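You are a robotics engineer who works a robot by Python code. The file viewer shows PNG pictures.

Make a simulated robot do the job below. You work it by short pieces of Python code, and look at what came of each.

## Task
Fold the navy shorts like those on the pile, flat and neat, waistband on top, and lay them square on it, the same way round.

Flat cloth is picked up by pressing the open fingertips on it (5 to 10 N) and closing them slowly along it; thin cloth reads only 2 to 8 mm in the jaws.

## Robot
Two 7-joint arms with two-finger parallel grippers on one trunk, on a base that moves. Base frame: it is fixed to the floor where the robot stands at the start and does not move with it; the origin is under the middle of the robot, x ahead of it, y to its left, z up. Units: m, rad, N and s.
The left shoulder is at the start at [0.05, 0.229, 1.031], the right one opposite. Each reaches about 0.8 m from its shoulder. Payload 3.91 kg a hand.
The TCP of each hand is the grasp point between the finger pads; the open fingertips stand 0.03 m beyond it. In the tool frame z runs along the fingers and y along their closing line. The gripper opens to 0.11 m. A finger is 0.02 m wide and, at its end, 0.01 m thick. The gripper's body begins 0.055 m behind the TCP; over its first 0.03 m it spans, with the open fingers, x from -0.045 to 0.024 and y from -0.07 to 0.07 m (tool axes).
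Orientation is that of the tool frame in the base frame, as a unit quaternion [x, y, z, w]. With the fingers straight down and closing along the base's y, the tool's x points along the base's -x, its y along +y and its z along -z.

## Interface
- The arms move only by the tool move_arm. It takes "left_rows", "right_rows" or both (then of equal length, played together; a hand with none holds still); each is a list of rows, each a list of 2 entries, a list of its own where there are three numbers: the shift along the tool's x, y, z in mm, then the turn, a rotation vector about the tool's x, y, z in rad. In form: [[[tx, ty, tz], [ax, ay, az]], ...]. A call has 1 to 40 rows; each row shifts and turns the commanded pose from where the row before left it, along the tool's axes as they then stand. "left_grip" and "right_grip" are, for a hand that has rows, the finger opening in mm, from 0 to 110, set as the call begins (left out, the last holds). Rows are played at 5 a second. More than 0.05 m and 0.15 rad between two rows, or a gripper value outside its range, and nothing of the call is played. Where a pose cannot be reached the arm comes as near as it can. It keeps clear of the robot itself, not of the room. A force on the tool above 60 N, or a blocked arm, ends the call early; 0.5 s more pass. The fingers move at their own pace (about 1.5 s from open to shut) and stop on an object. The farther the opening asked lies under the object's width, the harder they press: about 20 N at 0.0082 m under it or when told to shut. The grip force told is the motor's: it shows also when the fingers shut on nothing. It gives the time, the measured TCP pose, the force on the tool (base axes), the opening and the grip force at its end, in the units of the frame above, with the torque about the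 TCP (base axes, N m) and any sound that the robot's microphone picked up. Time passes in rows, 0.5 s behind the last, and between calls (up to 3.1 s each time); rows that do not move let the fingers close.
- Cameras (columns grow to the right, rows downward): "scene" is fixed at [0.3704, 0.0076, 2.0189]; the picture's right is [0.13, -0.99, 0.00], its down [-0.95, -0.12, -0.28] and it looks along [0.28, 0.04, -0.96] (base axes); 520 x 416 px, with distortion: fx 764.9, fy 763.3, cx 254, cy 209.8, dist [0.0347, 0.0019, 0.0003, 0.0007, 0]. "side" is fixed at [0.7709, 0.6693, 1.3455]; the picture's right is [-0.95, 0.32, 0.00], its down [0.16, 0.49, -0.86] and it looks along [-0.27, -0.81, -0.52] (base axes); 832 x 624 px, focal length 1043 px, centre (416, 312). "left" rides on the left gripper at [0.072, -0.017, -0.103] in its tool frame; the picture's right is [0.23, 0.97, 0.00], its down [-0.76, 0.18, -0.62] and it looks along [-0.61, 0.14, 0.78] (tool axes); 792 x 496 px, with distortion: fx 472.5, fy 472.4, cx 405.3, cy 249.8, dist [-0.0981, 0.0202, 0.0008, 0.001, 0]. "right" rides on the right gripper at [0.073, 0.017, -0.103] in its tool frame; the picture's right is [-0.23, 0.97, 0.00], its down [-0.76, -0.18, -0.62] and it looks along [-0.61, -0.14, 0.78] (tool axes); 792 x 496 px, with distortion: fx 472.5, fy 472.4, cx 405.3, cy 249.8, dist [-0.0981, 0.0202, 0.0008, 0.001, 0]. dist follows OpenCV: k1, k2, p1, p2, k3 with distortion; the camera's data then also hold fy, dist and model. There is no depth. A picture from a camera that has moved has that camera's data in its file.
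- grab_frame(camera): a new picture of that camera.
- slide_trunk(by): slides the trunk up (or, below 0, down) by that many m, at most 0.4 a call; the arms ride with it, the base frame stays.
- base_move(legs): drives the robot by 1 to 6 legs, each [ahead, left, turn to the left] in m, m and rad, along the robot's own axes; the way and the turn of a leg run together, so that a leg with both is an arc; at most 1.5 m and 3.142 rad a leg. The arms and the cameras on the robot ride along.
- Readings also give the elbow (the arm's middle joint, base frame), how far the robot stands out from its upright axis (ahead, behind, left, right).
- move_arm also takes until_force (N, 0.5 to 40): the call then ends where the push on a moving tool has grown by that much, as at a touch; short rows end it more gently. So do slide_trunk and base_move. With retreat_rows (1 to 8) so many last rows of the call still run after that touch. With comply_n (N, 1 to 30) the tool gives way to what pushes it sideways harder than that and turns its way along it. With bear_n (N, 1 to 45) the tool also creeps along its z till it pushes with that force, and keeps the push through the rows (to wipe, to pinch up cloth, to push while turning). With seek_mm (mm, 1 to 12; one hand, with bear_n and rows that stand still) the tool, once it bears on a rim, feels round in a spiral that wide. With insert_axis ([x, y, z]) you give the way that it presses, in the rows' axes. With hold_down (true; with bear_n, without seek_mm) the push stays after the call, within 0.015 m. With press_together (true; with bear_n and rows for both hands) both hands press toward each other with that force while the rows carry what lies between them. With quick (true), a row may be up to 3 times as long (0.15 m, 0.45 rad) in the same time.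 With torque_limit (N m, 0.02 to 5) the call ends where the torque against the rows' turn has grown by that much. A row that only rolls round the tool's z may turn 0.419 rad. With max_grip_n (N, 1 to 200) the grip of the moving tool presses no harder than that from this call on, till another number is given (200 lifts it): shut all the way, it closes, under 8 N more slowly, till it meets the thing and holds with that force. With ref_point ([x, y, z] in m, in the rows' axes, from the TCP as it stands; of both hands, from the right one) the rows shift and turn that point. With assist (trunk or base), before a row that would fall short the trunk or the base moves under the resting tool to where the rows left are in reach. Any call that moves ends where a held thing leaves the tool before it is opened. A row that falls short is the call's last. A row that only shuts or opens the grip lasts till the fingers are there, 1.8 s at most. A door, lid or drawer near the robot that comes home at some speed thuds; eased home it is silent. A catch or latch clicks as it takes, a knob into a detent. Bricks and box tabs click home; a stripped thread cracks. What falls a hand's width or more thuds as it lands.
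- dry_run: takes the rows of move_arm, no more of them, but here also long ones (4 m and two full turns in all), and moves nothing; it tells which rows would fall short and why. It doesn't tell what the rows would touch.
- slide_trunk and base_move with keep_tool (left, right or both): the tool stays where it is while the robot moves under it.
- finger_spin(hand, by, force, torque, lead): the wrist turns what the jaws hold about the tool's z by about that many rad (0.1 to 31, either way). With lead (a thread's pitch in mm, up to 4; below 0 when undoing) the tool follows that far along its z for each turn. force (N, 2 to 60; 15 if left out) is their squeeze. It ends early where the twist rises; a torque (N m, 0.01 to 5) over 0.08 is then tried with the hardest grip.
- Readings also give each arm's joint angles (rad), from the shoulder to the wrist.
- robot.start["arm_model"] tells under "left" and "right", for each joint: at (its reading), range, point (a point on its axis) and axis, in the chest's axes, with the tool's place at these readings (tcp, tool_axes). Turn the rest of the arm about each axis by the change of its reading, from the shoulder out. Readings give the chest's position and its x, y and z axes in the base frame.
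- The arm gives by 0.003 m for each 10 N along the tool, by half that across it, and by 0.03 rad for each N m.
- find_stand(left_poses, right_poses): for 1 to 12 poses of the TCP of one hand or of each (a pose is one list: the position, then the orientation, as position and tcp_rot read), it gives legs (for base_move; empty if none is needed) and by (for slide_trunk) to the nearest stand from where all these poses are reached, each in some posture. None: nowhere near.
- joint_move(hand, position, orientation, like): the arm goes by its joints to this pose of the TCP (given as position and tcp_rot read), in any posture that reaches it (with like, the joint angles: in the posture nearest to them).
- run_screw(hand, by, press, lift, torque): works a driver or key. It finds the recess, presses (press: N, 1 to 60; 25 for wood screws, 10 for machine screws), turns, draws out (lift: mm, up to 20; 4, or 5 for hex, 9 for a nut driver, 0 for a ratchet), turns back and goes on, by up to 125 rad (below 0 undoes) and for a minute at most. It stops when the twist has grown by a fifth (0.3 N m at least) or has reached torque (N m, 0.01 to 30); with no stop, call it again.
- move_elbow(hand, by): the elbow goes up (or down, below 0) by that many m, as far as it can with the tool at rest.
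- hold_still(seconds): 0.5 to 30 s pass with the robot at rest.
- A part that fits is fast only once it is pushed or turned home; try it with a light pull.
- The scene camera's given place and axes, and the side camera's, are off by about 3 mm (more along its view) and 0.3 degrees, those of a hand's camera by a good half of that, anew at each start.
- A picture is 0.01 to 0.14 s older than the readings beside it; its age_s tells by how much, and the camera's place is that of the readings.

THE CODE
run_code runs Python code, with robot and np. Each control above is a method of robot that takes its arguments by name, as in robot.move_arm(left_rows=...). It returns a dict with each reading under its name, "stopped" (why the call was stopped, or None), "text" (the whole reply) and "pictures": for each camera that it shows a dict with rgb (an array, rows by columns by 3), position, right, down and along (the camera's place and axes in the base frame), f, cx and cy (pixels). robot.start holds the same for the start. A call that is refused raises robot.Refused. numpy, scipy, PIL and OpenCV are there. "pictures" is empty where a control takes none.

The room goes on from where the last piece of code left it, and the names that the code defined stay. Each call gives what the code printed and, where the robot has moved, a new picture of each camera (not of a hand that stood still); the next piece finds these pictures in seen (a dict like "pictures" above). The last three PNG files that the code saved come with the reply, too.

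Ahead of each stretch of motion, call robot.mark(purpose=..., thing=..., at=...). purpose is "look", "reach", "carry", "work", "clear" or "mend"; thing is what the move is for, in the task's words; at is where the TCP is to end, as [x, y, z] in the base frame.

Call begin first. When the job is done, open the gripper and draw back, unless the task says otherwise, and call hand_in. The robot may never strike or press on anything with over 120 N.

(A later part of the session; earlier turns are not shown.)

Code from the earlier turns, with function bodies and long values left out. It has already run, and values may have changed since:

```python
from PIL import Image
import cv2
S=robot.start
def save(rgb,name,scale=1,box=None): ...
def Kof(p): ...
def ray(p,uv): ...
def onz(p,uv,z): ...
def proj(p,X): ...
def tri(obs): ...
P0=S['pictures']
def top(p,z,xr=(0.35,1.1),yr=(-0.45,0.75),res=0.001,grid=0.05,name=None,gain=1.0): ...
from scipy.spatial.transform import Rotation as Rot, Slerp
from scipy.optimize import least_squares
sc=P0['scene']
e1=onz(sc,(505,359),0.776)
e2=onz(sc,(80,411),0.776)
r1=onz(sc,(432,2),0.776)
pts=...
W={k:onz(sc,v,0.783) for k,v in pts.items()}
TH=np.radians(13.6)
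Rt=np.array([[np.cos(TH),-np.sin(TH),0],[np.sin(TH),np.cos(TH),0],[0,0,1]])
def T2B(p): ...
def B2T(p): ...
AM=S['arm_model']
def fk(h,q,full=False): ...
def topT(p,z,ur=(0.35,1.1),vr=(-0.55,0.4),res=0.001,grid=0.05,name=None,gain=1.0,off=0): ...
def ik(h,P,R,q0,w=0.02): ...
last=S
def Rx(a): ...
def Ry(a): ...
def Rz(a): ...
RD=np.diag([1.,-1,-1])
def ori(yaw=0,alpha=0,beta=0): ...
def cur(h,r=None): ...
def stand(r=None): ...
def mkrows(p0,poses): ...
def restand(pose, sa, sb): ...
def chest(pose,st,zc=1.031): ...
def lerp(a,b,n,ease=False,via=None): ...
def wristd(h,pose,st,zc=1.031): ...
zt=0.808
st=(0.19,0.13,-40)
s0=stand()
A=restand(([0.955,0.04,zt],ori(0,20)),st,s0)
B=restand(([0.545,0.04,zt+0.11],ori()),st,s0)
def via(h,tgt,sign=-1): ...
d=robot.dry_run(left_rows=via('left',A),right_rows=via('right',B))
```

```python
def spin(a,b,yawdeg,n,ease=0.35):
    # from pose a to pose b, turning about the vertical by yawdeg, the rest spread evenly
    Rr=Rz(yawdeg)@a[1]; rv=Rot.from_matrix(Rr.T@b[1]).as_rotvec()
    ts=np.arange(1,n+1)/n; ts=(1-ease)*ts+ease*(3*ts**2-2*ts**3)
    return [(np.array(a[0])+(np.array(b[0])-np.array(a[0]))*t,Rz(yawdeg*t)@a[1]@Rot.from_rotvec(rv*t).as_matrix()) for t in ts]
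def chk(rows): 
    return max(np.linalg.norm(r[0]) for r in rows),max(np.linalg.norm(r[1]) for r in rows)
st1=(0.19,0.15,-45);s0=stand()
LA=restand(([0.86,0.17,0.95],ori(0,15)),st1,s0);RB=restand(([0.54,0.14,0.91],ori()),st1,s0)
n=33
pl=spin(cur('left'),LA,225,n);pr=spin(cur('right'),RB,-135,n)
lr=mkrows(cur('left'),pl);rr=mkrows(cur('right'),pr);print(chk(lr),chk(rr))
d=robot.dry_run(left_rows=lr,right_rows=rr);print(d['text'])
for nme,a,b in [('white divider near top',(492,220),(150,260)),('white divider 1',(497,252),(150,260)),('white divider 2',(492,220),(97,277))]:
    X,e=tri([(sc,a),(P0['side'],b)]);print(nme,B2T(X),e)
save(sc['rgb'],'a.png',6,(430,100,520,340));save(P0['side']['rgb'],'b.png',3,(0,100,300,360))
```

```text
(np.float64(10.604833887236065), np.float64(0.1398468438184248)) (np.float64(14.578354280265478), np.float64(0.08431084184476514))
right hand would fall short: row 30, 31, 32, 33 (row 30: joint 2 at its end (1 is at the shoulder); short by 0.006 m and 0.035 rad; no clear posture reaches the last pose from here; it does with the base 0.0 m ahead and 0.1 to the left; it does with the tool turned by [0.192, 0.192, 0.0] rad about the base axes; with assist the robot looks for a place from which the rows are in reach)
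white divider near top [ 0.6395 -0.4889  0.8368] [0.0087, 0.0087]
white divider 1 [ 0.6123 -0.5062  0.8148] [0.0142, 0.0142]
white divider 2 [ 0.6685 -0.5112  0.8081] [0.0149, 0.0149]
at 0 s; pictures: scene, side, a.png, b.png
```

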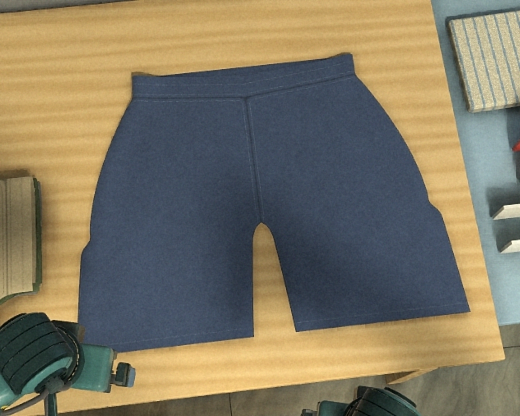

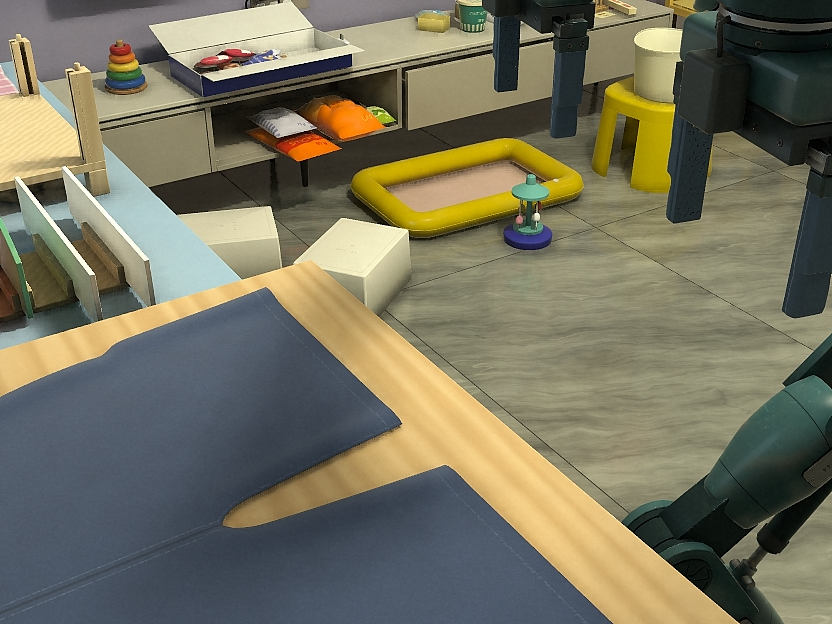

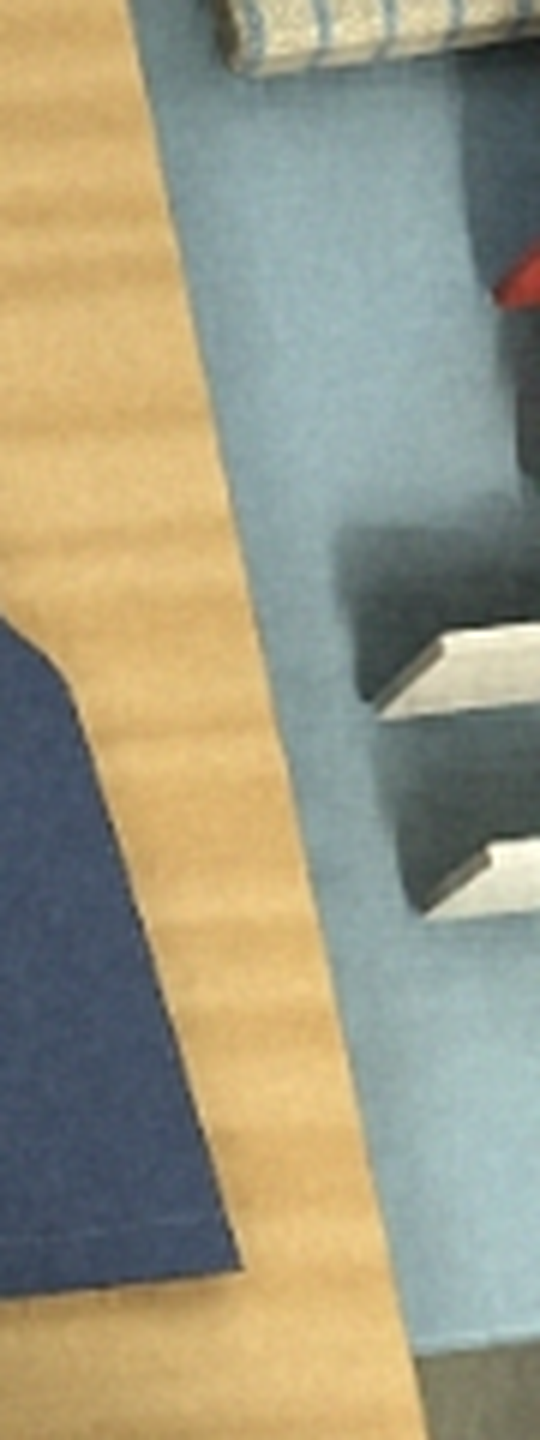

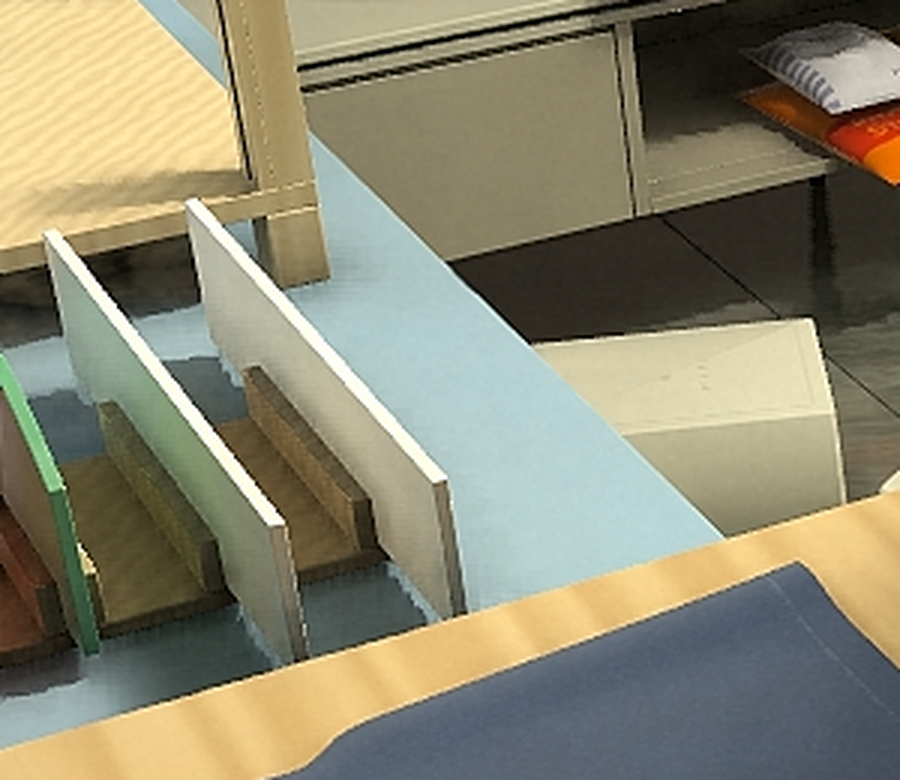

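```python
st1=(0.19,0.22,-40)
LA=restand(([0.84,0.17,0.95],ori(0,20)),st1,s0);RB=restand(([0.54,0.15,0.91],ori()),st1,s0)
pl=spin(cur('left'),LA,220,n);pr=spin(cur('right'),RB,-140,n)
lr=mkrows(cur('left'),pl);rr=mkrows(cur('right'),pr);print(chk(lr),chk(rr))
d=robot.dry_run(left_rows=lr,right_rows=rr);print(d['text'])
def show(r):
    print('stopped',r['stopped'],'t',r['time_s'],'stand',stand(r),'chest z',r['chest position'][2],'out',r['stands out'])
    for h in('left','right'):
        P,R=cur(h,r);print(h,P,'z',R[:,2],'x',R[:,0],'F',r[h+'_ft_force'],'w',r[h+'_gripper_width'],'g',r[h+'_grasp_force'],'q',r[h+'_joint angles'],'elb',B2T(r[h+'_elbow']))
if 'short' not in d['text']:
    robot.mark(purpose='reach',thing='navy shorts, left hem corner and left waist corner',at=T2B([0.54,0.15,0.81]).tolist())
    last=robot.move_arm(left_rows=lr,right_rows=rr,left_grip=60,right_grip=60)
    print(last['text']);show(last)
```

```text
(np.float64(8.23668283823156), np.float64(0.13699895902300524)) (np.float64(11.818461143151035), np.float64(0.08741762115350982))
every row is in reach
time_s: 7.6
left_position: [0.5329, 0.3771, 0.9497]
left_tcp_rot: [0.925, 0.337, 0.164, -0.056]
left_ft_force: [0.2, -0.2, -0.5]
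left_moment: [0.05, 0.03, 0.01]
left_gripper_width: 0.0606
left_grasp_force: 0.0
left_joint angles: [2.197, 0.949, -2.149, 1.59, -1.553, 1.403, 1.262]
left_elbow: [0.214, 0.4709, 1.136]
right_position: [0.3145, 0.1709, 0.9105]
right_tcp_rot: [0.941, 0.339, -0.003, 0.003]
right_ft_force: [0.0, -0.1, -0.1]
right_moment: [0.02, 0.01, 0.0]
right_gripper_width: 0.0598
right_grasp_force: 0.1
right_joint angles: [2.098, -0.297, -1.805, 1.436, -0.991, 1.297, 0.897]
right_elbow: [0.3039, -0.12, 1.1733]
left joints allow a turn about the tool's z of: [4.189, -1.745]
right joints allow a turn about the tool's z of: [1.222, -4.014]
trunk travel left (down, up): [-0.251, 0.252]
robot x, y, heading: [0.0006, 0.0, -0.004]
stands out: [0.57, 0.3, 0.54, 0.3]
chest position: [0.0001, 0.0001, 1.0305]
chest axes: [[1.0, 0.0, 0.0], [0.0, 1.0, 0.0], [0.0, 0.0, 1.0]]
stopped None t 7.6 stand [  0.0006  -0.0001 -13.8292] chest z 1.0305 out [0.57, 0.3, 0.54, 0.3]
left [0.6066 0.2412 0.9497] z [ 0.3088  0.1458 -0.9399] x [0.8411 0.4195 0.3414] F [0.2, -0.2, -0.5] w 0.0606 g 0.0 q [2.197, 0.949, -2.149, 1.59, -1.553, 1.403, 1.262] elb [0.3187 0.4074 1.136 ]
right [0.3459 0.0922 0.9105] z [-0.0053 -0.0066 -1.    ] x [ 0.8986  0.4387 -0.0077] F [0.0, -0.1, -0.1] w 0.0598 g 0.1 q [2.098, -0.297, -1.805, 1.436, -0.991, 1.297, 0.897] elb [ 0.2672 -0.1881  1.1733]
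at 8 s; pictures: scene, right, left, side
```

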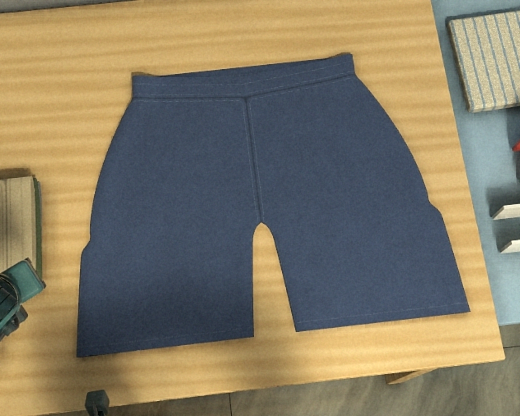

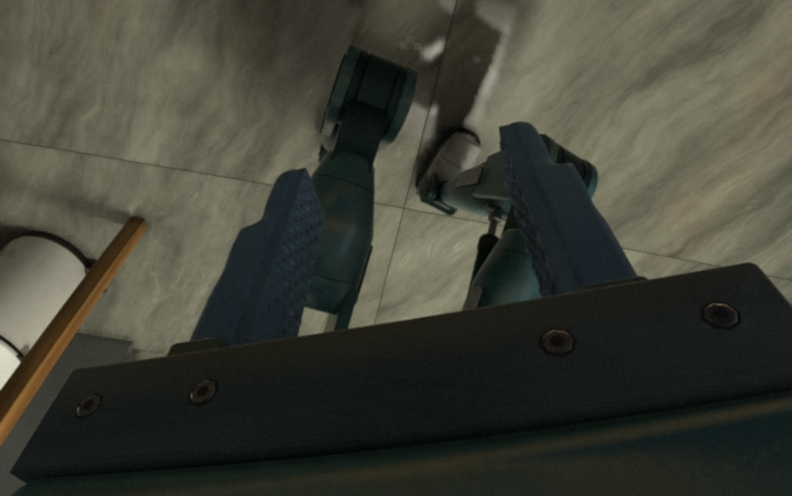

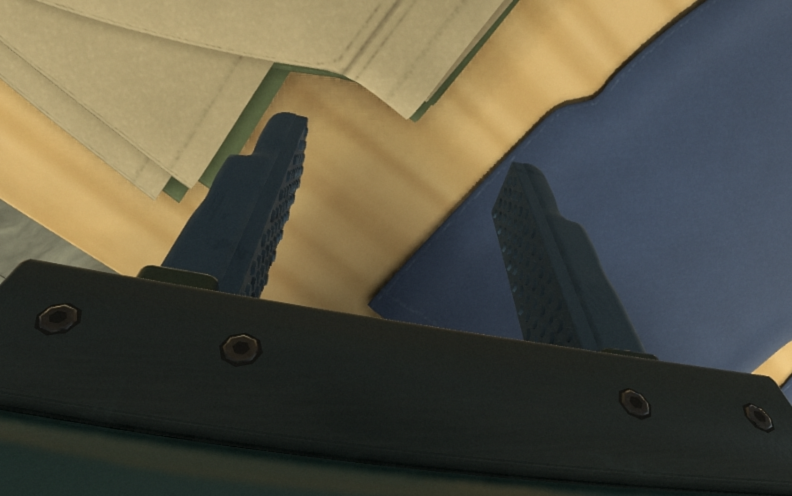

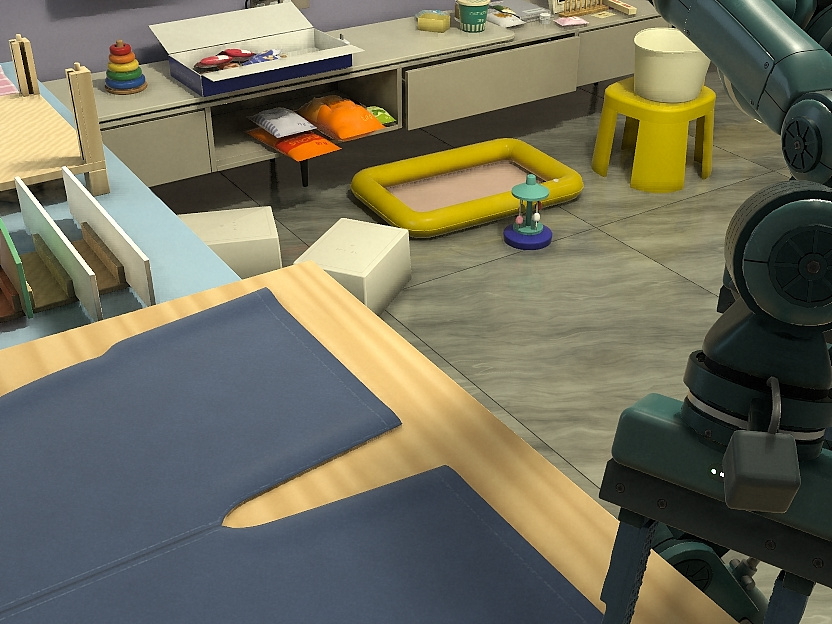

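```python
P1=dict(seen)
r=P1['right']
save(np.clip(np.asarray(r['rgb']).astype(float)*2,0,255),'a.png',1.8)
print('table leg foot',B2T(onz(r,(137,222),0)),'bin',B2T(onz(r,(60,240),0)), 'grey',B2T(onz(r,(130,342),0)))
print('right foot toe',onz(r,(465,130),0.02),'heel',onz(r,(425,200),0.03))
X,e=tri([(r,(560,165)),(P0['side'],(672,545))]);print('right knee',X,e)
for uv in[(368,85),(385,55),(350,155),(335,240),(320,305)]:
    c,v=ray(r,uv);print(uv,[c+v*(y-c[1])/v[1] for y in (0.10,0.13)])
for uv in [(622,522),(660,497),(700,480),(745,425),(790,378),(785,380),(812,348)]:
    c,v=ray(P0['side'],uv)
    print(uv,[c+v*(y-c[1])/v[1] for y in (-0.12,-0.16)])
topT(P1['scene'],0.783,ur=(0.4,1.15),vr=(-0.55,0.35),name='t1.png')
for k,uv in{'hLo':(77.5,357),'hLi':(253.5,336.5)}.items(): print(k,B2T(onz(P1['scene'],uv,0.783)))
X,e=tri([(P1['left'],(369,305)),(P0['left'],(481,66))]);print('hLo',B2T(X),e)
X,e=tri([(P1['left'],(411,120)),(P0['left'],(480+173/3,30+495/3))]);print('beige waist corner',B2T(X),e)
X,e=tri([(P1['left'],(191,189)),(P0['left'],(480+474/3,30+187/3))]);print('beige hem corner',B2T(X),e)
```

```text
table leg foot [-0.4438  0.6514  0.    ] bin [-0.5591  0.8883  0.    ] grey [-0.9787  0.7469  0.    ]
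right foot toe [ 0.0359 -0.1247  0.02  ] heel [-0.1652 -0.1286  0.03  ]
right knee [ 0.208  -0.0939  0.4898] [0.0083, 0.0083]
(368, 85) [array([-0.0192,  0.1   , -0.1305]), array([0.0965, 0.13  , 0.2004])]
(385, 55) [array([ 0.0836,  0.1   , -0.0637]), array([0.1696, 0.13  , 0.2479])]
(350, 155) [array([-0.0678,  0.1   ,  0.1539]), array([0.062 , 0.13  , 0.4025])]
(335, 240) [array([-0.0622,  0.1   ,  0.4411]), array([0.066 , 0.13  , 0.6066])]
(320, 305) [array([-0.0819,  0.1   ,  0.5625]), array([0.052 , 0.13  , 0.6929])]
(622, 522) [array([ 0.2531, -0.12  ,  0.5103]), array([ 0.2268, -0.16  ,  0.468 ])]
(660, 497) [array([ 0.2065, -0.12  ,  0.5353]), array([ 0.1779, -0.16  ,  0.4943])]
(700, 480) [array([ 0.1551, -0.12  ,  0.5471]), array([ 0.1239, -0.16  ,  0.5066])]
(745, 425) [array([ 0.107 , -0.12  ,  0.6158]), array([ 0.0734, -0.16  ,  0.5789])]
(790, 378) [array([ 0.0581, -0.12  ,  0.6706]), array([ 0.022 , -0.16  ,  0.6364])]
(785, 380) [array([ 0.0645, -0.12  ,  0.6693]), array([ 0.0287, -0.16  ,  0.635 ])]
(812, 348) [array([ 0.0369, -0.12  ,  0.7068]), array([-0.0003, -0.16  ,  0.6745])]
hLo [0.5097 0.1863 0.783 ]
hLi [ 0.5109 -0.0953  0.783 ]
hLo [0.5184 0.1853 0.7783] [0.0002, 0.0002]
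beige waist corner [0.6301 0.2442 0.8104] [0.0014, 0.0014]
beige hem corner [0.528  0.3153 0.8101] [0.0006, 0.0006]
at 8 s; pictures: a.png, t1.png
```

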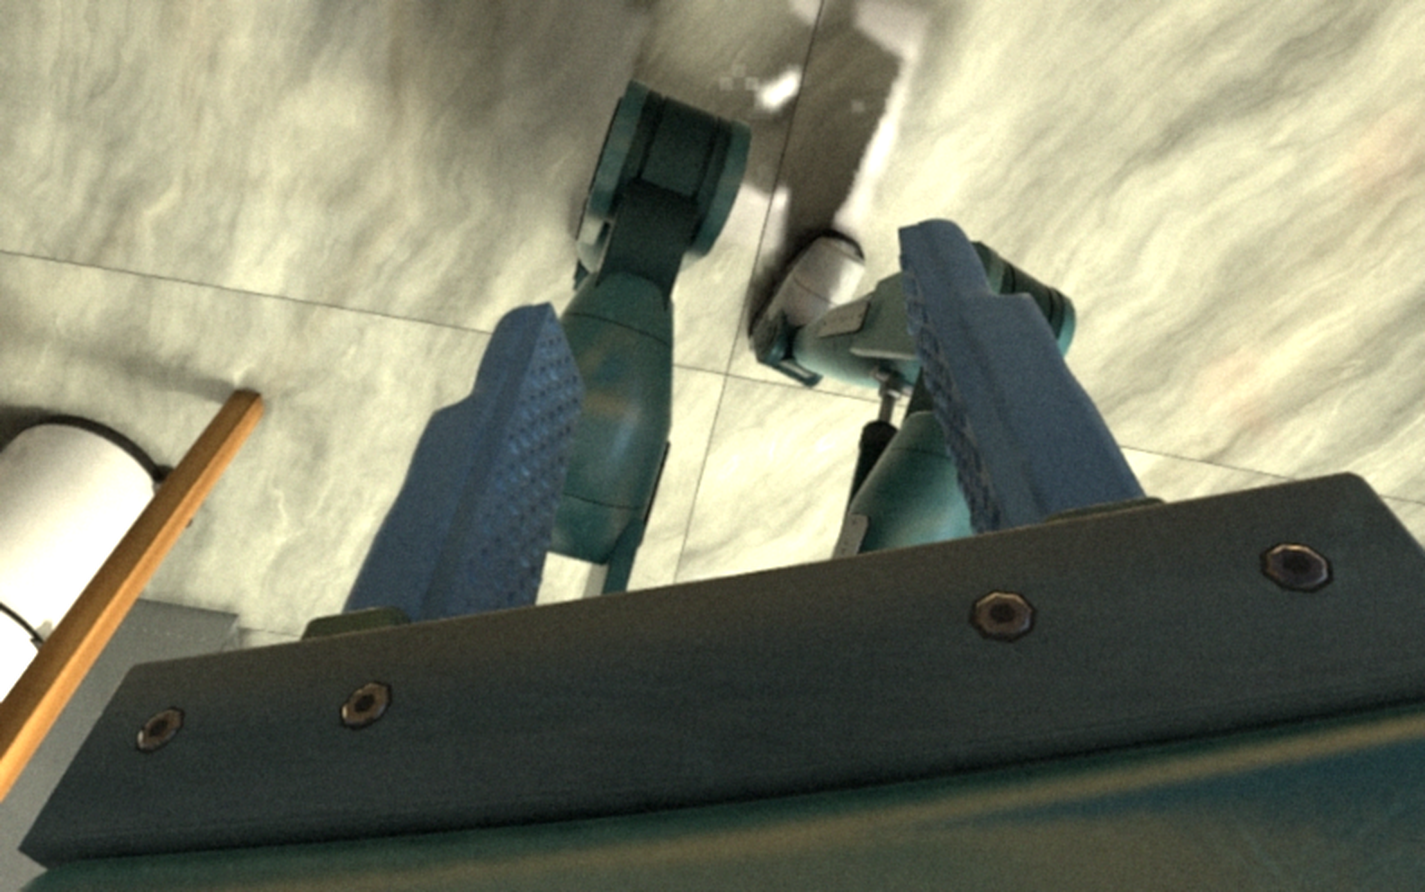

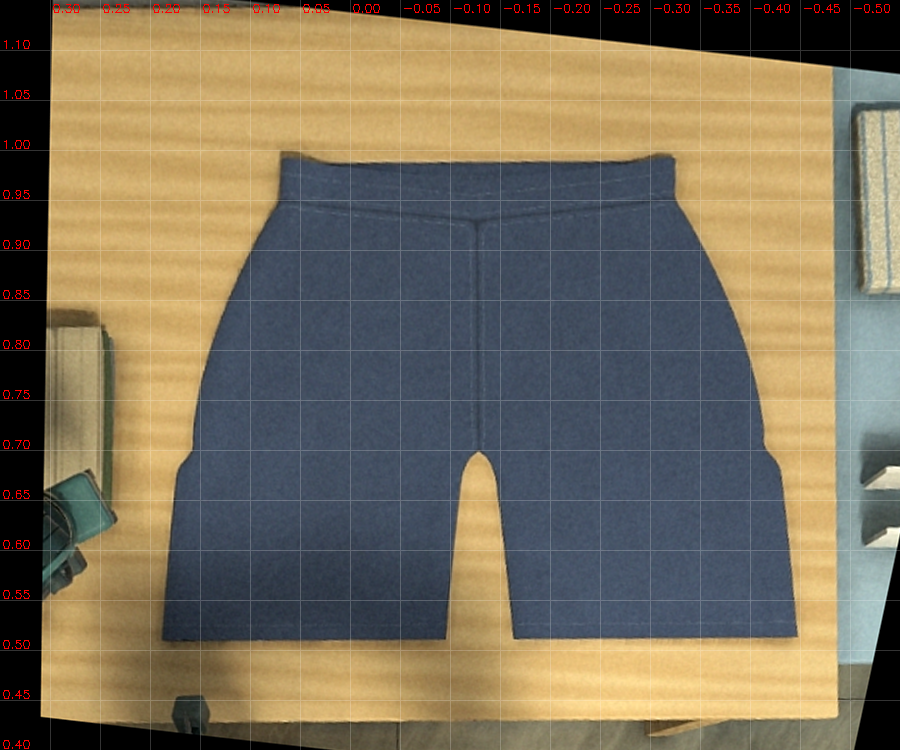

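```python
print('leg foot by scene',B2T(onz(sc,(388,381),0)),B2T(onz(sc,(389,374),0)),B2T(onz(P0['right'],(336,33),0)),B2T(onz(P0['right'],(346,42),0)))
ZT=0.776
def tip2tcp(tip,R): return (np.array(tip,float)-0.03*R[:,2],R)
def dry(seqL,seqR):
    kw={}
    if seqL: kw['left_rows']=mkrows(cur('left'),seqL)
    if seqR: kw['right_rows']=mkrows(cur('right'),seqR)
    return robot.dry_run(**kw)['text']
s0=stand()
for st,al in [((0.22,0.10,-25),20),((0.22,0.15,-25),25),((0.22,0.15,-35),15),((0.22,0.20,-35),20),((0.22,0.22,-40),20),((0.22,0.25,-45),15),((0.24,0.18,-35),15)]:
    A=tip2tcp([0.96,0.03,ZT+0.008],ori(0,al));B=tip2tcp([0.542,0.147,ZT],ori());B2=tip2tcp([0.542,0.117,ZT],ori());B3=tip2tcp([0.547,0.04,ZT+0.06],ori())
    f=lambda p:restand(p,st,s0)
    print(st,al,round(wristd('left',A,st),3),chest(B,st)[0])
    print('   ',dry([cur('left'),cur('left'),f(A),f(A),f(A)],[f(B),f(B3),f(B3),f(B2),f(B)])[:420])
```

```text
leg foot by scene [ 0.4548 -0.4367  0.    ] [ 0.472  -0.4421  0.    ] [ 0.4617 -0.4426  0.    ] [ 0.4902 -0.432   0.    ]
(0.22, 0.1, -25) 20 0.584 [ 0.272   0.1787 -0.225 ]
    every row is in reach
(0.22, 0.15, -25) 25 0.593 [ 0.2931  0.1334 -0.225 ]
    every row is in reach
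(0.22, 0.15, -35) 15 0.583 [ 0.2655  0.1822 -0.225 ]
    every row is in reach
(0.22, 0.2, -35) 20 0.594 [ 0.2942  0.1413 -0.225 ]
    every row is in reach
(0.22, 0.22, -40) 20 0.585 [ 0.2936  0.1511 -0.225 ]
    every row is in reach
(0.22, 0.25, -45) 15 0.598 [ 0.3005  0.1549 -0.225 ]
    every row is in reach
(0.24, 0.18, -35) 15 0.581 [ 0.2663  0.1462 -0.225 ]
    every row is in reach
at 8 s; pictures: scene, side
```

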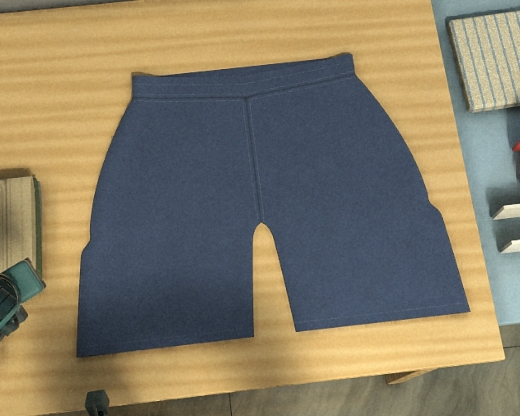

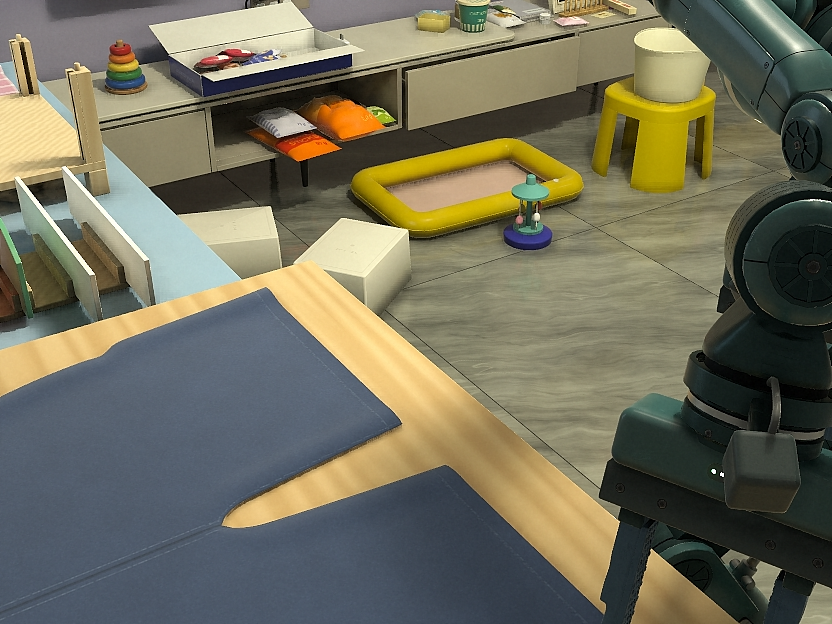

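```python
def segd(a,b,c,d):
    t=np.linspace(0,1,12)[:,None];X=a+(b-a)*t;Y=c+(d-c)*t
    return np.min(np.linalg.norm(X[:,None]-Y[None],axis=2))
def caps(h,q):
    P,R,ps,ax=fk(h,q,True)
    return [(ps[1],ps[3],0.055),(ps[3],ps[5],0.05),(ps[5],P-0.09*R[:,2],0.048),(P-0.075*R[:,2]-0.055*R[:,1],P-0.075*R[:,2]+0.055*R[:,1],0.035),(P-0.075*R[:,2],P+0.02*R[:,2],0.02),(P-0.103*R[:,2]+0.072*R[:,0],P-0.11*R[:,2]+0.05*R[:,0],0.028)]
def gap(ql,qr):
    return min(segd(a,b,c,d)-r1-r2 for a,b,r1 in caps('left',ql) for c,d,r2 in caps('right',qr))
def sim(steps,q=None,zc=None,verbose=True):
    zc=zc or last['chest position'][2]
    q=q or {h:np.array(last[h+'_joint angles']) for h in('left','right')}
    q=dict(q);out=[]
    for name,st,pl,pr in steps:
        e={}
        for h,p in(('left',pl),('right',pr)):
            if p is None: e[h]=0;continue
            P,R=chest(p,st,zc);q[h],ep,er=ik(h,P,R,q[h]);e[h]=ep+0.2*er
        g=gap(q['left'],q['right'])
        out.append((name,e,g,dict(q)))
        if verbose: print('%-8s eL %.3f eR %.3f gap %.3f'%(name,e['left'],e['right'],g),np.round(q['left'],2),np.round(q['right'],2))
    return out
for st,al in [((0.22,0.15,-35),15),((0.22,0.22,-40),20),((0.23,0.24,-35),28),((0.23,0.20,-30),25)]:
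    A=tip2tcp([0.96,0.03,ZT+0.008],ori(0,al));B=tip2tcp([0.542,0.147,ZT],ori());B2=tip2tcp([0.542,0.117,ZT],ori());B3=tip2tcp([0.547,0.04,ZT+0.06],ori())
    print(st,al)
    sim([('B',st,restand(cur('left'),s0,st),B),('B3',st,None,B3),('A',st,A,B3),('A,B2',st,A,B2),('A,B',st,A,B)])
```

```text
(0.22, 0.15, -35) 15
B        eL 0.000 eR 0.000 gap 0.109 [ 2.2   0.96 -2.15  1.59 -1.55  1.41  1.26] [ 1.74 -0.36 -1.79  1.54 -1.4   1.3   1.25]
B3       eL 0.000 eR 0.000 gap 0.182 [ 2.2   0.96 -2.15  1.59 -1.55  1.41  1.26] [ 1.83 -0.04 -1.72  1.71 -1.33  1.38  1.09]
A        eL 0.000 eR 0.000 gap 0.112 [ 1.67  0.44 -2.03  0.74 -1.41  1.2   0.91] [ 1.83 -0.04 -1.72  1.71 -1.33  1.38  1.09]
A,B2     eL 0.000 eR 0.000 gap 0.056 [ 1.67  0.44 -2.03  0.74 -1.41  1.2   0.91] [ 1.74 -0.27 -1.8   1.61 -1.41  1.3   1.23]
A,B      eL 0.000 eR 0.000 gap 0.028 [ 1.67  0.44 -2.03  0.74 -1.41  1.2   0.91] [ 1.73 -0.36 -1.79  1.54 -1.41  1.3   1.25]
(0.22, 0.22, -40) 20
B        eL 0.000 eR 0.000 gap 0.147 [ 2.2   0.96 -2.15  1.59 -1.55  1.41  1.26] [ 1.98 -0.32 -1.98  1.6  -1.14  1.05  1.03]
B3       eL 0.000 eR 0.000 gap 0.181 [ 2.2   0.96 -2.15  1.59 -1.55  1.41  1.26] [ 2.05 -0.02 -1.97  1.68 -1.09  1.16  0.8 ]
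A        eL 0.000 eR 0.000 gap 0.128 [ 1.67  0.41 -2.06  0.72 -1.47  1.15  1.04] [ 2.05 -0.02 -1.97  1.68 -1.09  1.16  0.8 ]
A,B2     eL 0.000 eR 0.000 gap 0.086 [ 1.67  0.41 -2.06  0.72 -1.47  1.16  1.04] [ 1.97 -0.25 -2.01  1.64 -1.16  1.05  0.99]
A,B      eL 0.000 eR 0.000 gap 0.058 [ 1.67  0.41 -2.06  0.72 -1.47  1.16  1.04] [ 1.98 -0.32 -1.98  1.6  -1.15  1.06  1.03]
(0.23, 0.24, -35) 28
B        eL 0.000 eR 0.000 gap 0.184 [ 2.2   0.96 -2.15  1.59 -1.55  1.41  1.26] [ 2.01 -0.18 -2.03  1.75 -1.18  1.01  1.1 ]
B3       eL 0.000 eR 0.000 gap 0.227 [ 2.2   0.96 -2.15  1.59 -1.55  1.41  1.26] [ 2.08  0.14 -2.02  1.81 -1.12  1.13  0.84]
A        eL 0.000 eR 0.000 gap 0.112 [ 1.65  0.22 -2.1   0.69 -1.58  1.08  1.17] [ 2.08  0.14 -2.02  1.81 -1.12  1.13  0.84]
A,B2     eL 0.000 eR 0.000 gap 0.095 [ 1.65  0.22 -2.1   0.69 -1.58  1.08  1.17] [ 2.   -0.1  -2.05  1.78 -1.2   1.01  1.06]
A,B      eL 0.000 eR 0.000 gap 0.069 [ 1.65  0.22 -2.1   0.69 -1.58  1.08  1.17] [ 2.   -0.18 -2.02  1.75 -1.18  1.01  1.1 ]
(0.23, 0.2, -30) 25
B        eL 0.000 eR 0.000 gap 0.170 [ 2.2   0.96 -2.15  1.59 -1.55  1.41  1.26] [ 2.03 -0.22 -2.03  1.75 -1.16  0.99  1.22]
B3       eL 0.000 eR 0.000 gap 0.237 [ 2.2   0.96 -2.15  1.59 -1.55  1.41  1.26] [ 2.12  0.12 -2.02  1.87 -1.1   1.1   0.98]
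A        eL 0.000 eR 0.000 gap 0.109 [ 1.64  0.18 -2.06  0.64 -1.52  1.1   1.05] [ 2.12  0.12 -2.02  1.87 -1.1   1.1   0.98]
A,B2     eL 0.000 eR 0.000 gap 0.077 [ 1.64  0.18 -2.06  0.64 -1.52  1.1   1.05] [ 2.03 -0.14 -2.05  1.8  -1.18  0.98  1.18]
A,B      eL 0.000 eR 0.000 gap 0.050 [ 1.64  0.18 -2.06  0.64 -1.52  1.1   1.05] [ 2.02 -0.22 -2.02  1.75 -1.16  0.99  1.22]
at 8 s; pictures: none, as the robot has not moved
```

```python
def leg_to(st):
    s=stand();d=(Rz(-s[2])@np.array([st[0]-s[0],st[1]-s[1],0]))[:2];th=np.radians(st[2]-s[2])
    if abs(th)>1e-4:
        V=np.array([[np.sin(th),-(1-np.cos(th))],[1-np.cos(th),np.sin(th)]])/th;d=np.linalg.solve(V,d)
    return [float(d[0]),float(d[1]),float(th)]
st1=(0.225,0.15,-32)
print(leg_to(st1))
robot.mark(purpose='reach',thing='navy shorts, left hem corner and left waist corner',at=T2B([0.54,0.15,0.81]).tolist())
last=robot.base_move(legs=[leg_to(st1)]);print(last['text']);show(last)
```

```text
[0.14887164405120348, 0.22662001515884708, -0.3171405823669567]
time_s: 10.4
left_position: [0.8035, 0.3939, 0.9493]
left_tcp_rot: [0.967, 0.188, 0.171, -0.031]
left_ft_force: [0.1, 0.1, -0.4]
left_moment: [0.01, 0.01, 0.0]
left_gripper_width: 0.0606
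left_grasp_force: 0.0
left_joint angles: [2.199, 0.949, -2.149, 1.59, -1.553, 1.403, 1.26]
left_elbow: [0.529, 0.5819, 1.1361]
right_position: [0.5324, 0.2644, 0.9097]
right_tcp_rot: [0.982, 0.189, -0.002, 0.001]
right_ft_force: [0.0, 0.2, 0.0]
right_moment: [-0.03, 0.0, 0.0]
right_gripper_width: 0.0598
right_grasp_force: 0.0
right_joint angles: [2.098, -0.297, -1.806, 1.438, -0.993, 1.295, 0.897]
right_elbow: [0.433, -0.009, 1.173]
trunk travel left (down, up): [-0.251, 0.252]
robot x, y, heading: [0.1835, 0.1981, -0.307]
stands out: [0.57, 0.3, 0.54, 0.3]
chest position: [0.1806, 0.1991, 1.0306]
chest axes: [[0.9515, -0.3075, 0.0], [0.3075, 0.9515, -0.0001], [0.0, 0.0001, 1.0]]
stopped None t 10.4 stand [  0.2249   0.1494 -31.1898] chest z 1.0306 out [0.57, 0.3, 0.54, 0.3]
left [0.8736 0.1939 0.9493] z [ 0.3391  0.0457 -0.9396] x [0.9294 0.1381 0.3422] F [0.1, 0.1, -0.4] w 0.0606 g 0.0 q [2.199, 0.949, -2.149, 1.59, -1.553, 1.403, 1.26] elb [0.651  0.4412 1.1361]
right [0.5796 0.1318 0.9097] z [-0.0041 -0.0018 -1.    ] x [ 0.9898  0.1424 -0.0043] F [0.0, 0.2, 0.0] w 0.0598 g 0.0 q [2.098, -0.297, -1.806, 1.438, -0.993, 1.295, 0.897] elb [ 0.4187 -0.1106  1.173 ]
at 10 s; pictures: scene, right, left, side
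```

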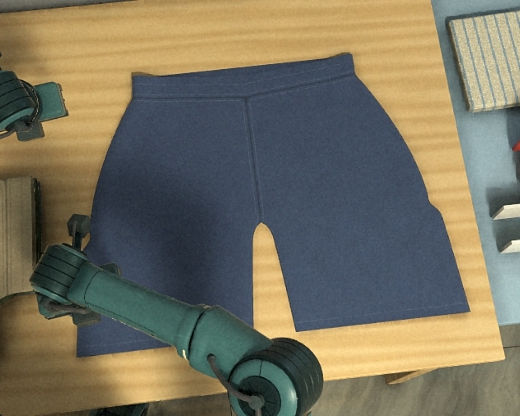

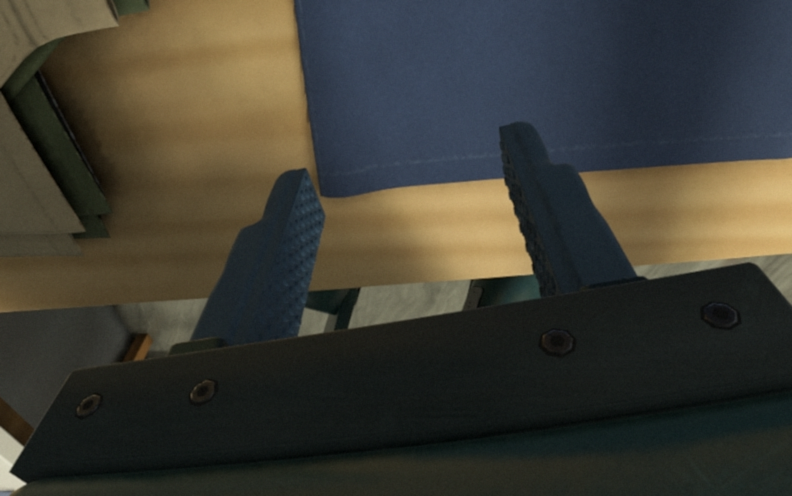

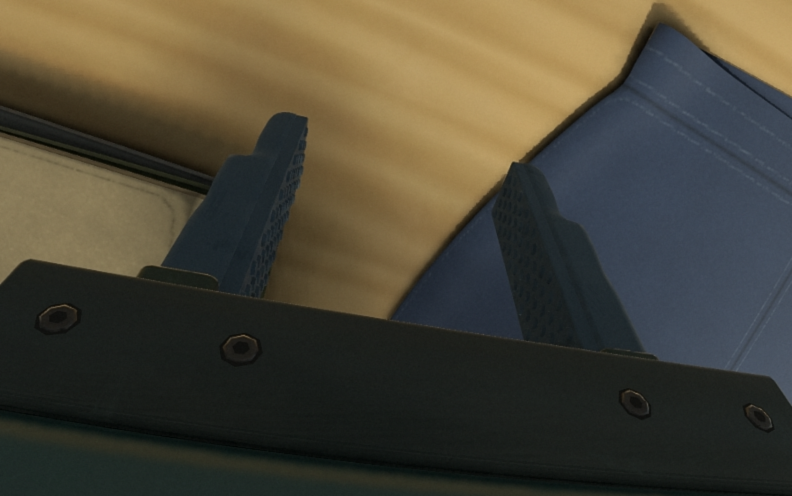

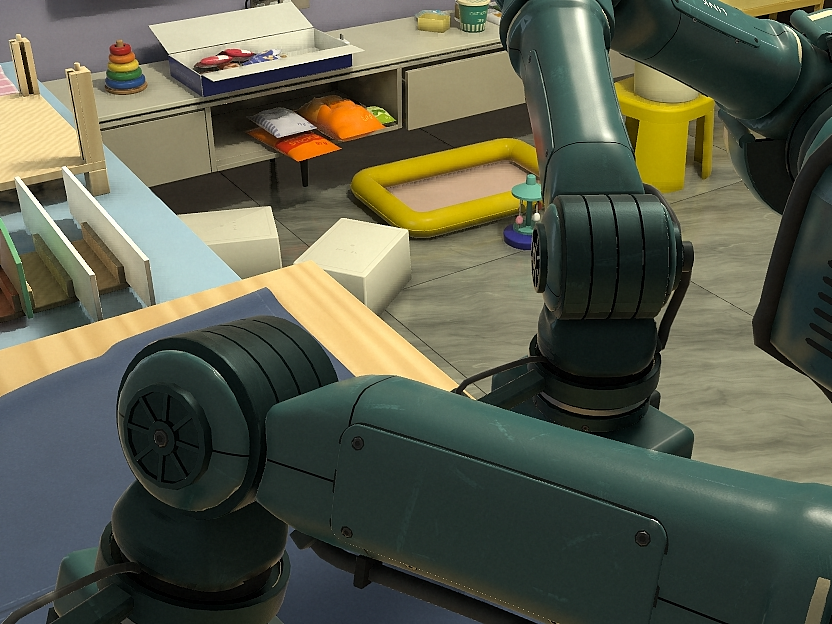

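```python
P2=dict(seen)
r=P2['right'];l=P2['left']
X,e=tri([(r,(323,196)),(P1['left'],(369,305)),(P0['left'],(481,66))]);print('hLo',B2T(X),e)
X,e=tri([(r,(84,231)),(P1['left'],(191,189)),(P0['left'],(480+474/3,30+187/3))]);print('beige hem',B2T(X),e)
X,e=tri([(r,(118,26)),(P1['left'],(411,120)),(P0['left'],(480+173/3,30+495/3))]);print('beige waist',B2T(X),e)
X,e=tri([(l,(659,24)),(P1['scene'],(132.5,76))]);print('wL',B2T(X),e)
topT(r,0.78,ur=(0.38,0.68),vr=(-0.1,0.35),res=0.0005,name='t1.png',gain=1.3,grid=0.025)
topT(l,0.785,ur=(0.75,1.05),vr=(-0.15,0.35),res=0.0005,name='t2.png',gain=1.5,grid=0.025)
```

```text
hLo [0.5168 0.1847 0.7831] [0.0037, 0.0036, 0.0001]
beige hem [0.5262 0.3133 0.8134] [0.0038, 0.0034, 0.0009]
beige waist [0.626  0.2432 0.8169] [0.0044, 0.0049, 0.0006]
wL [0.9989 0.0669 0.7805] [0.0057, 0.0057]
at 10 s; pictures: t1.png, t2.png
```

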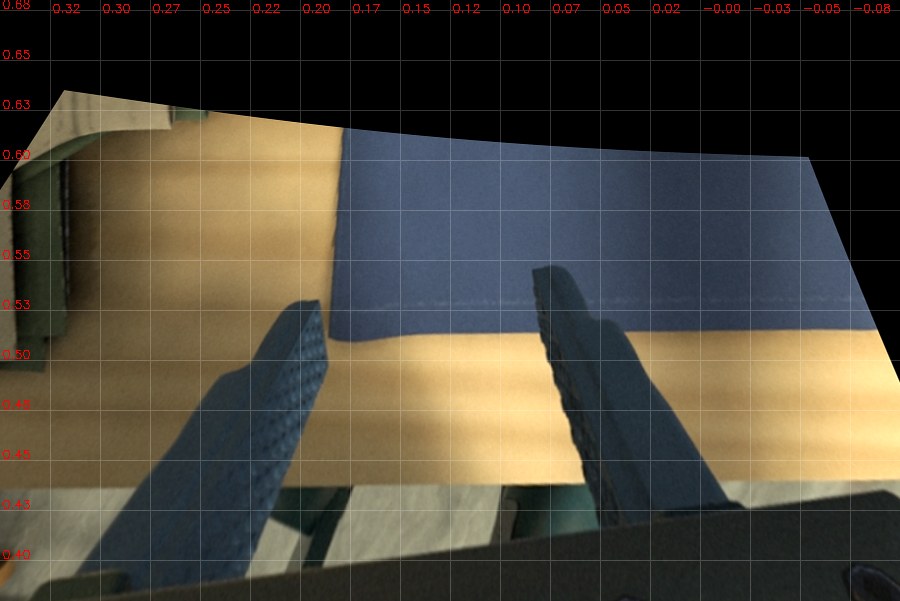

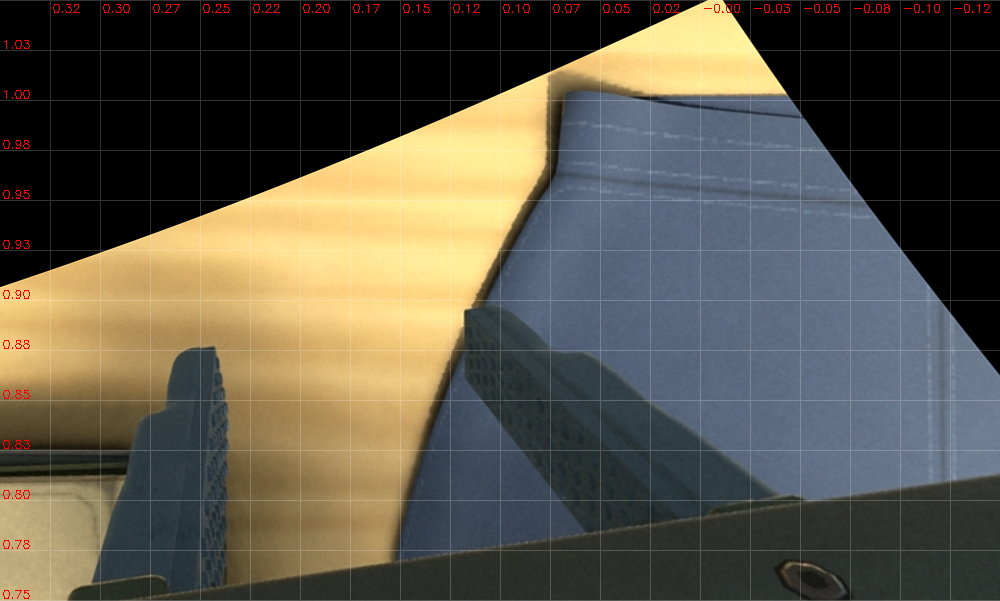

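```python
st=stand()
V0=-0.128
def PA(dv,h,al=18,be=0,u=0.968): return tip2tcp([u,V0+dv,ZT+0.005+h],ori(0,al,be))
def PB(dv,h,al=0,be=0,u=0.540): return tip2tcp([u,V0+dv,ZT+0.003+h],ori(0,al,be))
stb=(st[0],st[1]-0.22,st[2]);st2=(0.24,-0.17,-30)
out=sim([('B',st,PA(0.2,0.05,u=0.94),PB(0.279,0)),('Bc',st,None,PB(0.257,0)),('Bup',st,PA(0.164,0.0),PB(0.23,0.03)),('Ac',st,PA(0.142,0),None),
 ('up1',st,PA(0.125,0.04),PB(0.16,0.12)),('up2',st,PA(0.11,0.065),PB(0.10,0.18)),
 ('ride',stb,PA(-0.11,0.065),PB(-0.12,0.18)),('keep',st2,PA(-0.11,0.065),PB(-0.12,0.18)),
 ('d1',st2,PA(-0.125,0.04,22,15),PB(-0.19,0.10,0,25)),('d2',st2,PA(-0.135,0.015,25,30),PB(-0.25,0.015,0,45))])
print(wristd('left',PA(-0.135,0.015,25,30),st2),wristd('left',PA(0.11,0.065),st),wristd('left',PA(0.142,0),st))
```

```text
B        eL 0.000 eR 0.000 gap 0.068 [ 1.83  0.55 -2.07  1.07 -1.47  1.21  1.05] [ 1.95 -0.36 -1.93  1.61 -1.19  1.09  1.27]
Bc       eL 0.000 eR 0.000 gap 0.089 [ 1.83  0.55 -2.07  1.07 -1.47  1.21  1.05] [ 1.96 -0.3  -1.94  1.66 -1.2   1.08  1.25]
Bup      eL 0.000 eR 0.000 gap 0.066 [ 1.65  0.34 -2.03  0.68 -1.43  1.16  0.9 ] [ 2.01 -0.2  -1.9   1.72 -1.17  1.12  1.21]
Ac       eL 0.000 eR 0.000 gap 0.045 [ 1.61  0.25 -2.01  0.53 -1.41  1.18  0.85] [ 2.01 -0.2  -1.9   1.72 -1.17  1.12  1.21]
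up1      eL 0.000 eR 0.000 gap 0.058 [ 1.65  0.16 -1.99  0.38 -1.38  1.26  0.78] [ 2.12  0.06 -1.8   1.78 -1.05  1.3   1.04]
up2      eL 0.004 eR 0.000 gap 0.072 [ 1.64  0.02 -1.97  0.14 -1.36  1.32  0.67] [ 2.19  0.24 -1.76  1.76 -0.99  1.45  0.88]
ride     eL 0.004 eR 0.000 gap 0.072 [ 1.64  0.02 -1.97  0.13 -1.36  1.32  0.66] [ 2.19  0.24 -1.76  1.76 -0.99  1.45  0.88]
keep     eL 0.055 eR 0.000 gap 0.023 [ 1.64  0.11 -1.95  0.07 -1.34  1.46  0.5 ] [ 2.24  0.02 -1.69  1.73 -0.92  1.39  1.09]
d1       eL 0.000 eR 0.000 gap 0.178 [ 1.75  0.3  -2.11  0.8  -1.57  1.34  0.98] [ 1.9   0.46 -1.78  1.95 -1.01  1.08  0.82]
d2       eL 0.000 eR 0.000 gap 0.203 [ 1.59  0.04 -2.2   0.43 -1.65  1.44  0.84] [ 1.52  0.72 -1.76  1.82 -0.9   1.01  0.29]
0.604642004921877 0.6150849197837985 0.5990279381773483
at 10 s; pictures: none, as the robot has not moved
```

```python
def nrows(a,b,v=0.025,w=0.10,mn=3):
    return int(max(mn,np.ceil(np.linalg.norm(np.array(b[0])-a[0])/v),np.ceil(np.linalg.norm(Rot.from_matrix(a[1].T@b[1]).as_rotvec())/w)))
def play(L=None,R=None,check=True,**kw):
    global last
    if L: kw['left_rows']=mkrows(cur('left'),L)
    if R: kw['right_rows']=mkrows(cur('right'),R)
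    if check:
        d=robot.dry_run(**{k:v for k,v in kw.items() if k.endswith('_rows') and k!='retreat_rows'})
        if 'every row is in reach' not in d['text']:
            print('NOT PLAYED',d['text']);return None
    last=robot.move_arm(**kw);show(last)
    ex=[t for t in last['text'].split('\n') if not any(t.startswith(k) for k in('time_s','left_','right_','trunk travel','robot x','stands out','chest ','left joints','right joints'))]
    if ex: print('\n'.join(ex))
    return last
tA=PA(0.185,0.055,25,u=0.945);tB=PB(0.279,0.014,u=0.538)
out=sim([('B',st,tA,tB),('A',st,PA(0.164,0,25,u=0.965),PB(0.257,0)),('Ac',st,PA(0.142,0,25,u=0.965),PB(0.257,0)),('up',st,PA(0.11,0.065,27,u=0.965),PB(0.11,0.18))])
n=8
robot.mark(purpose='reach',thing='navy shorts, left hem corner and left waist corner',at=T2B(PB(0.279,0,u=0.538)[0]).tolist())
play(lerp(cur('left'),tA,n,True),lerp(cur('right'),tB,n,True),left_grip=50,right_grip=50)
```

```text
B        eL 0.000 eR 0.000 gap 0.063 [ 1.86  0.53 -2.11  1.14 -1.59  1.14  1.18] [ 2.02 -0.36 -1.92  1.62 -1.12  1.07  1.25]
A        eL 0.000 eR 0.000 gap 0.061 [ 1.7   0.41 -2.1   0.92 -1.58  1.06  1.12] [ 2.   -0.32 -1.97  1.66 -1.15  1.04  1.23]
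Ac       eL 0.000 eR 0.000 gap 0.046 [ 1.68  0.34 -2.08  0.81 -1.56  1.07  1.09] [ 2.   -0.32 -1.97  1.66 -1.15  1.04  1.23]
up       eL 0.000 eR 0.000 gap 0.119 [ 1.75  0.24 -2.05  0.71 -1.53  1.17  1.05] [ 2.22  0.2  -1.79  1.75 -0.95  1.41  0.88]
stopped None t 12.5 stand [  0.2253   0.1495 -31.1898] chest z 1.0306 out [0.69, 0.3, 0.45, 0.3]
left [0.9325 0.0563 0.8635] z [ 0.4196  0.0048 -0.9077] x [ 0.9077 -0.0024  0.4195] F [-0.1, 0.0, -0.4] w 0.0496 g 0.1 q [1.845, 0.527, -2.091, 1.124, -1.595, 1.152, 1.171] elb [0.6878 0.2997 1.0961]
right [0.5373 0.1513 0.8231] z [-0.0047 -0.0055 -1.    ] x [ 1.     -0.0028 -0.0047] F [0.1, -0.1, -0.1] w 0.0499 g 0.2 q [2.026, -0.368, -1.927, 1.609, -1.105, 1.08, 1.232] elb [ 0.4321 -0.0942  1.148 ]
at 12 s; pictures: scene, right, left, side
```

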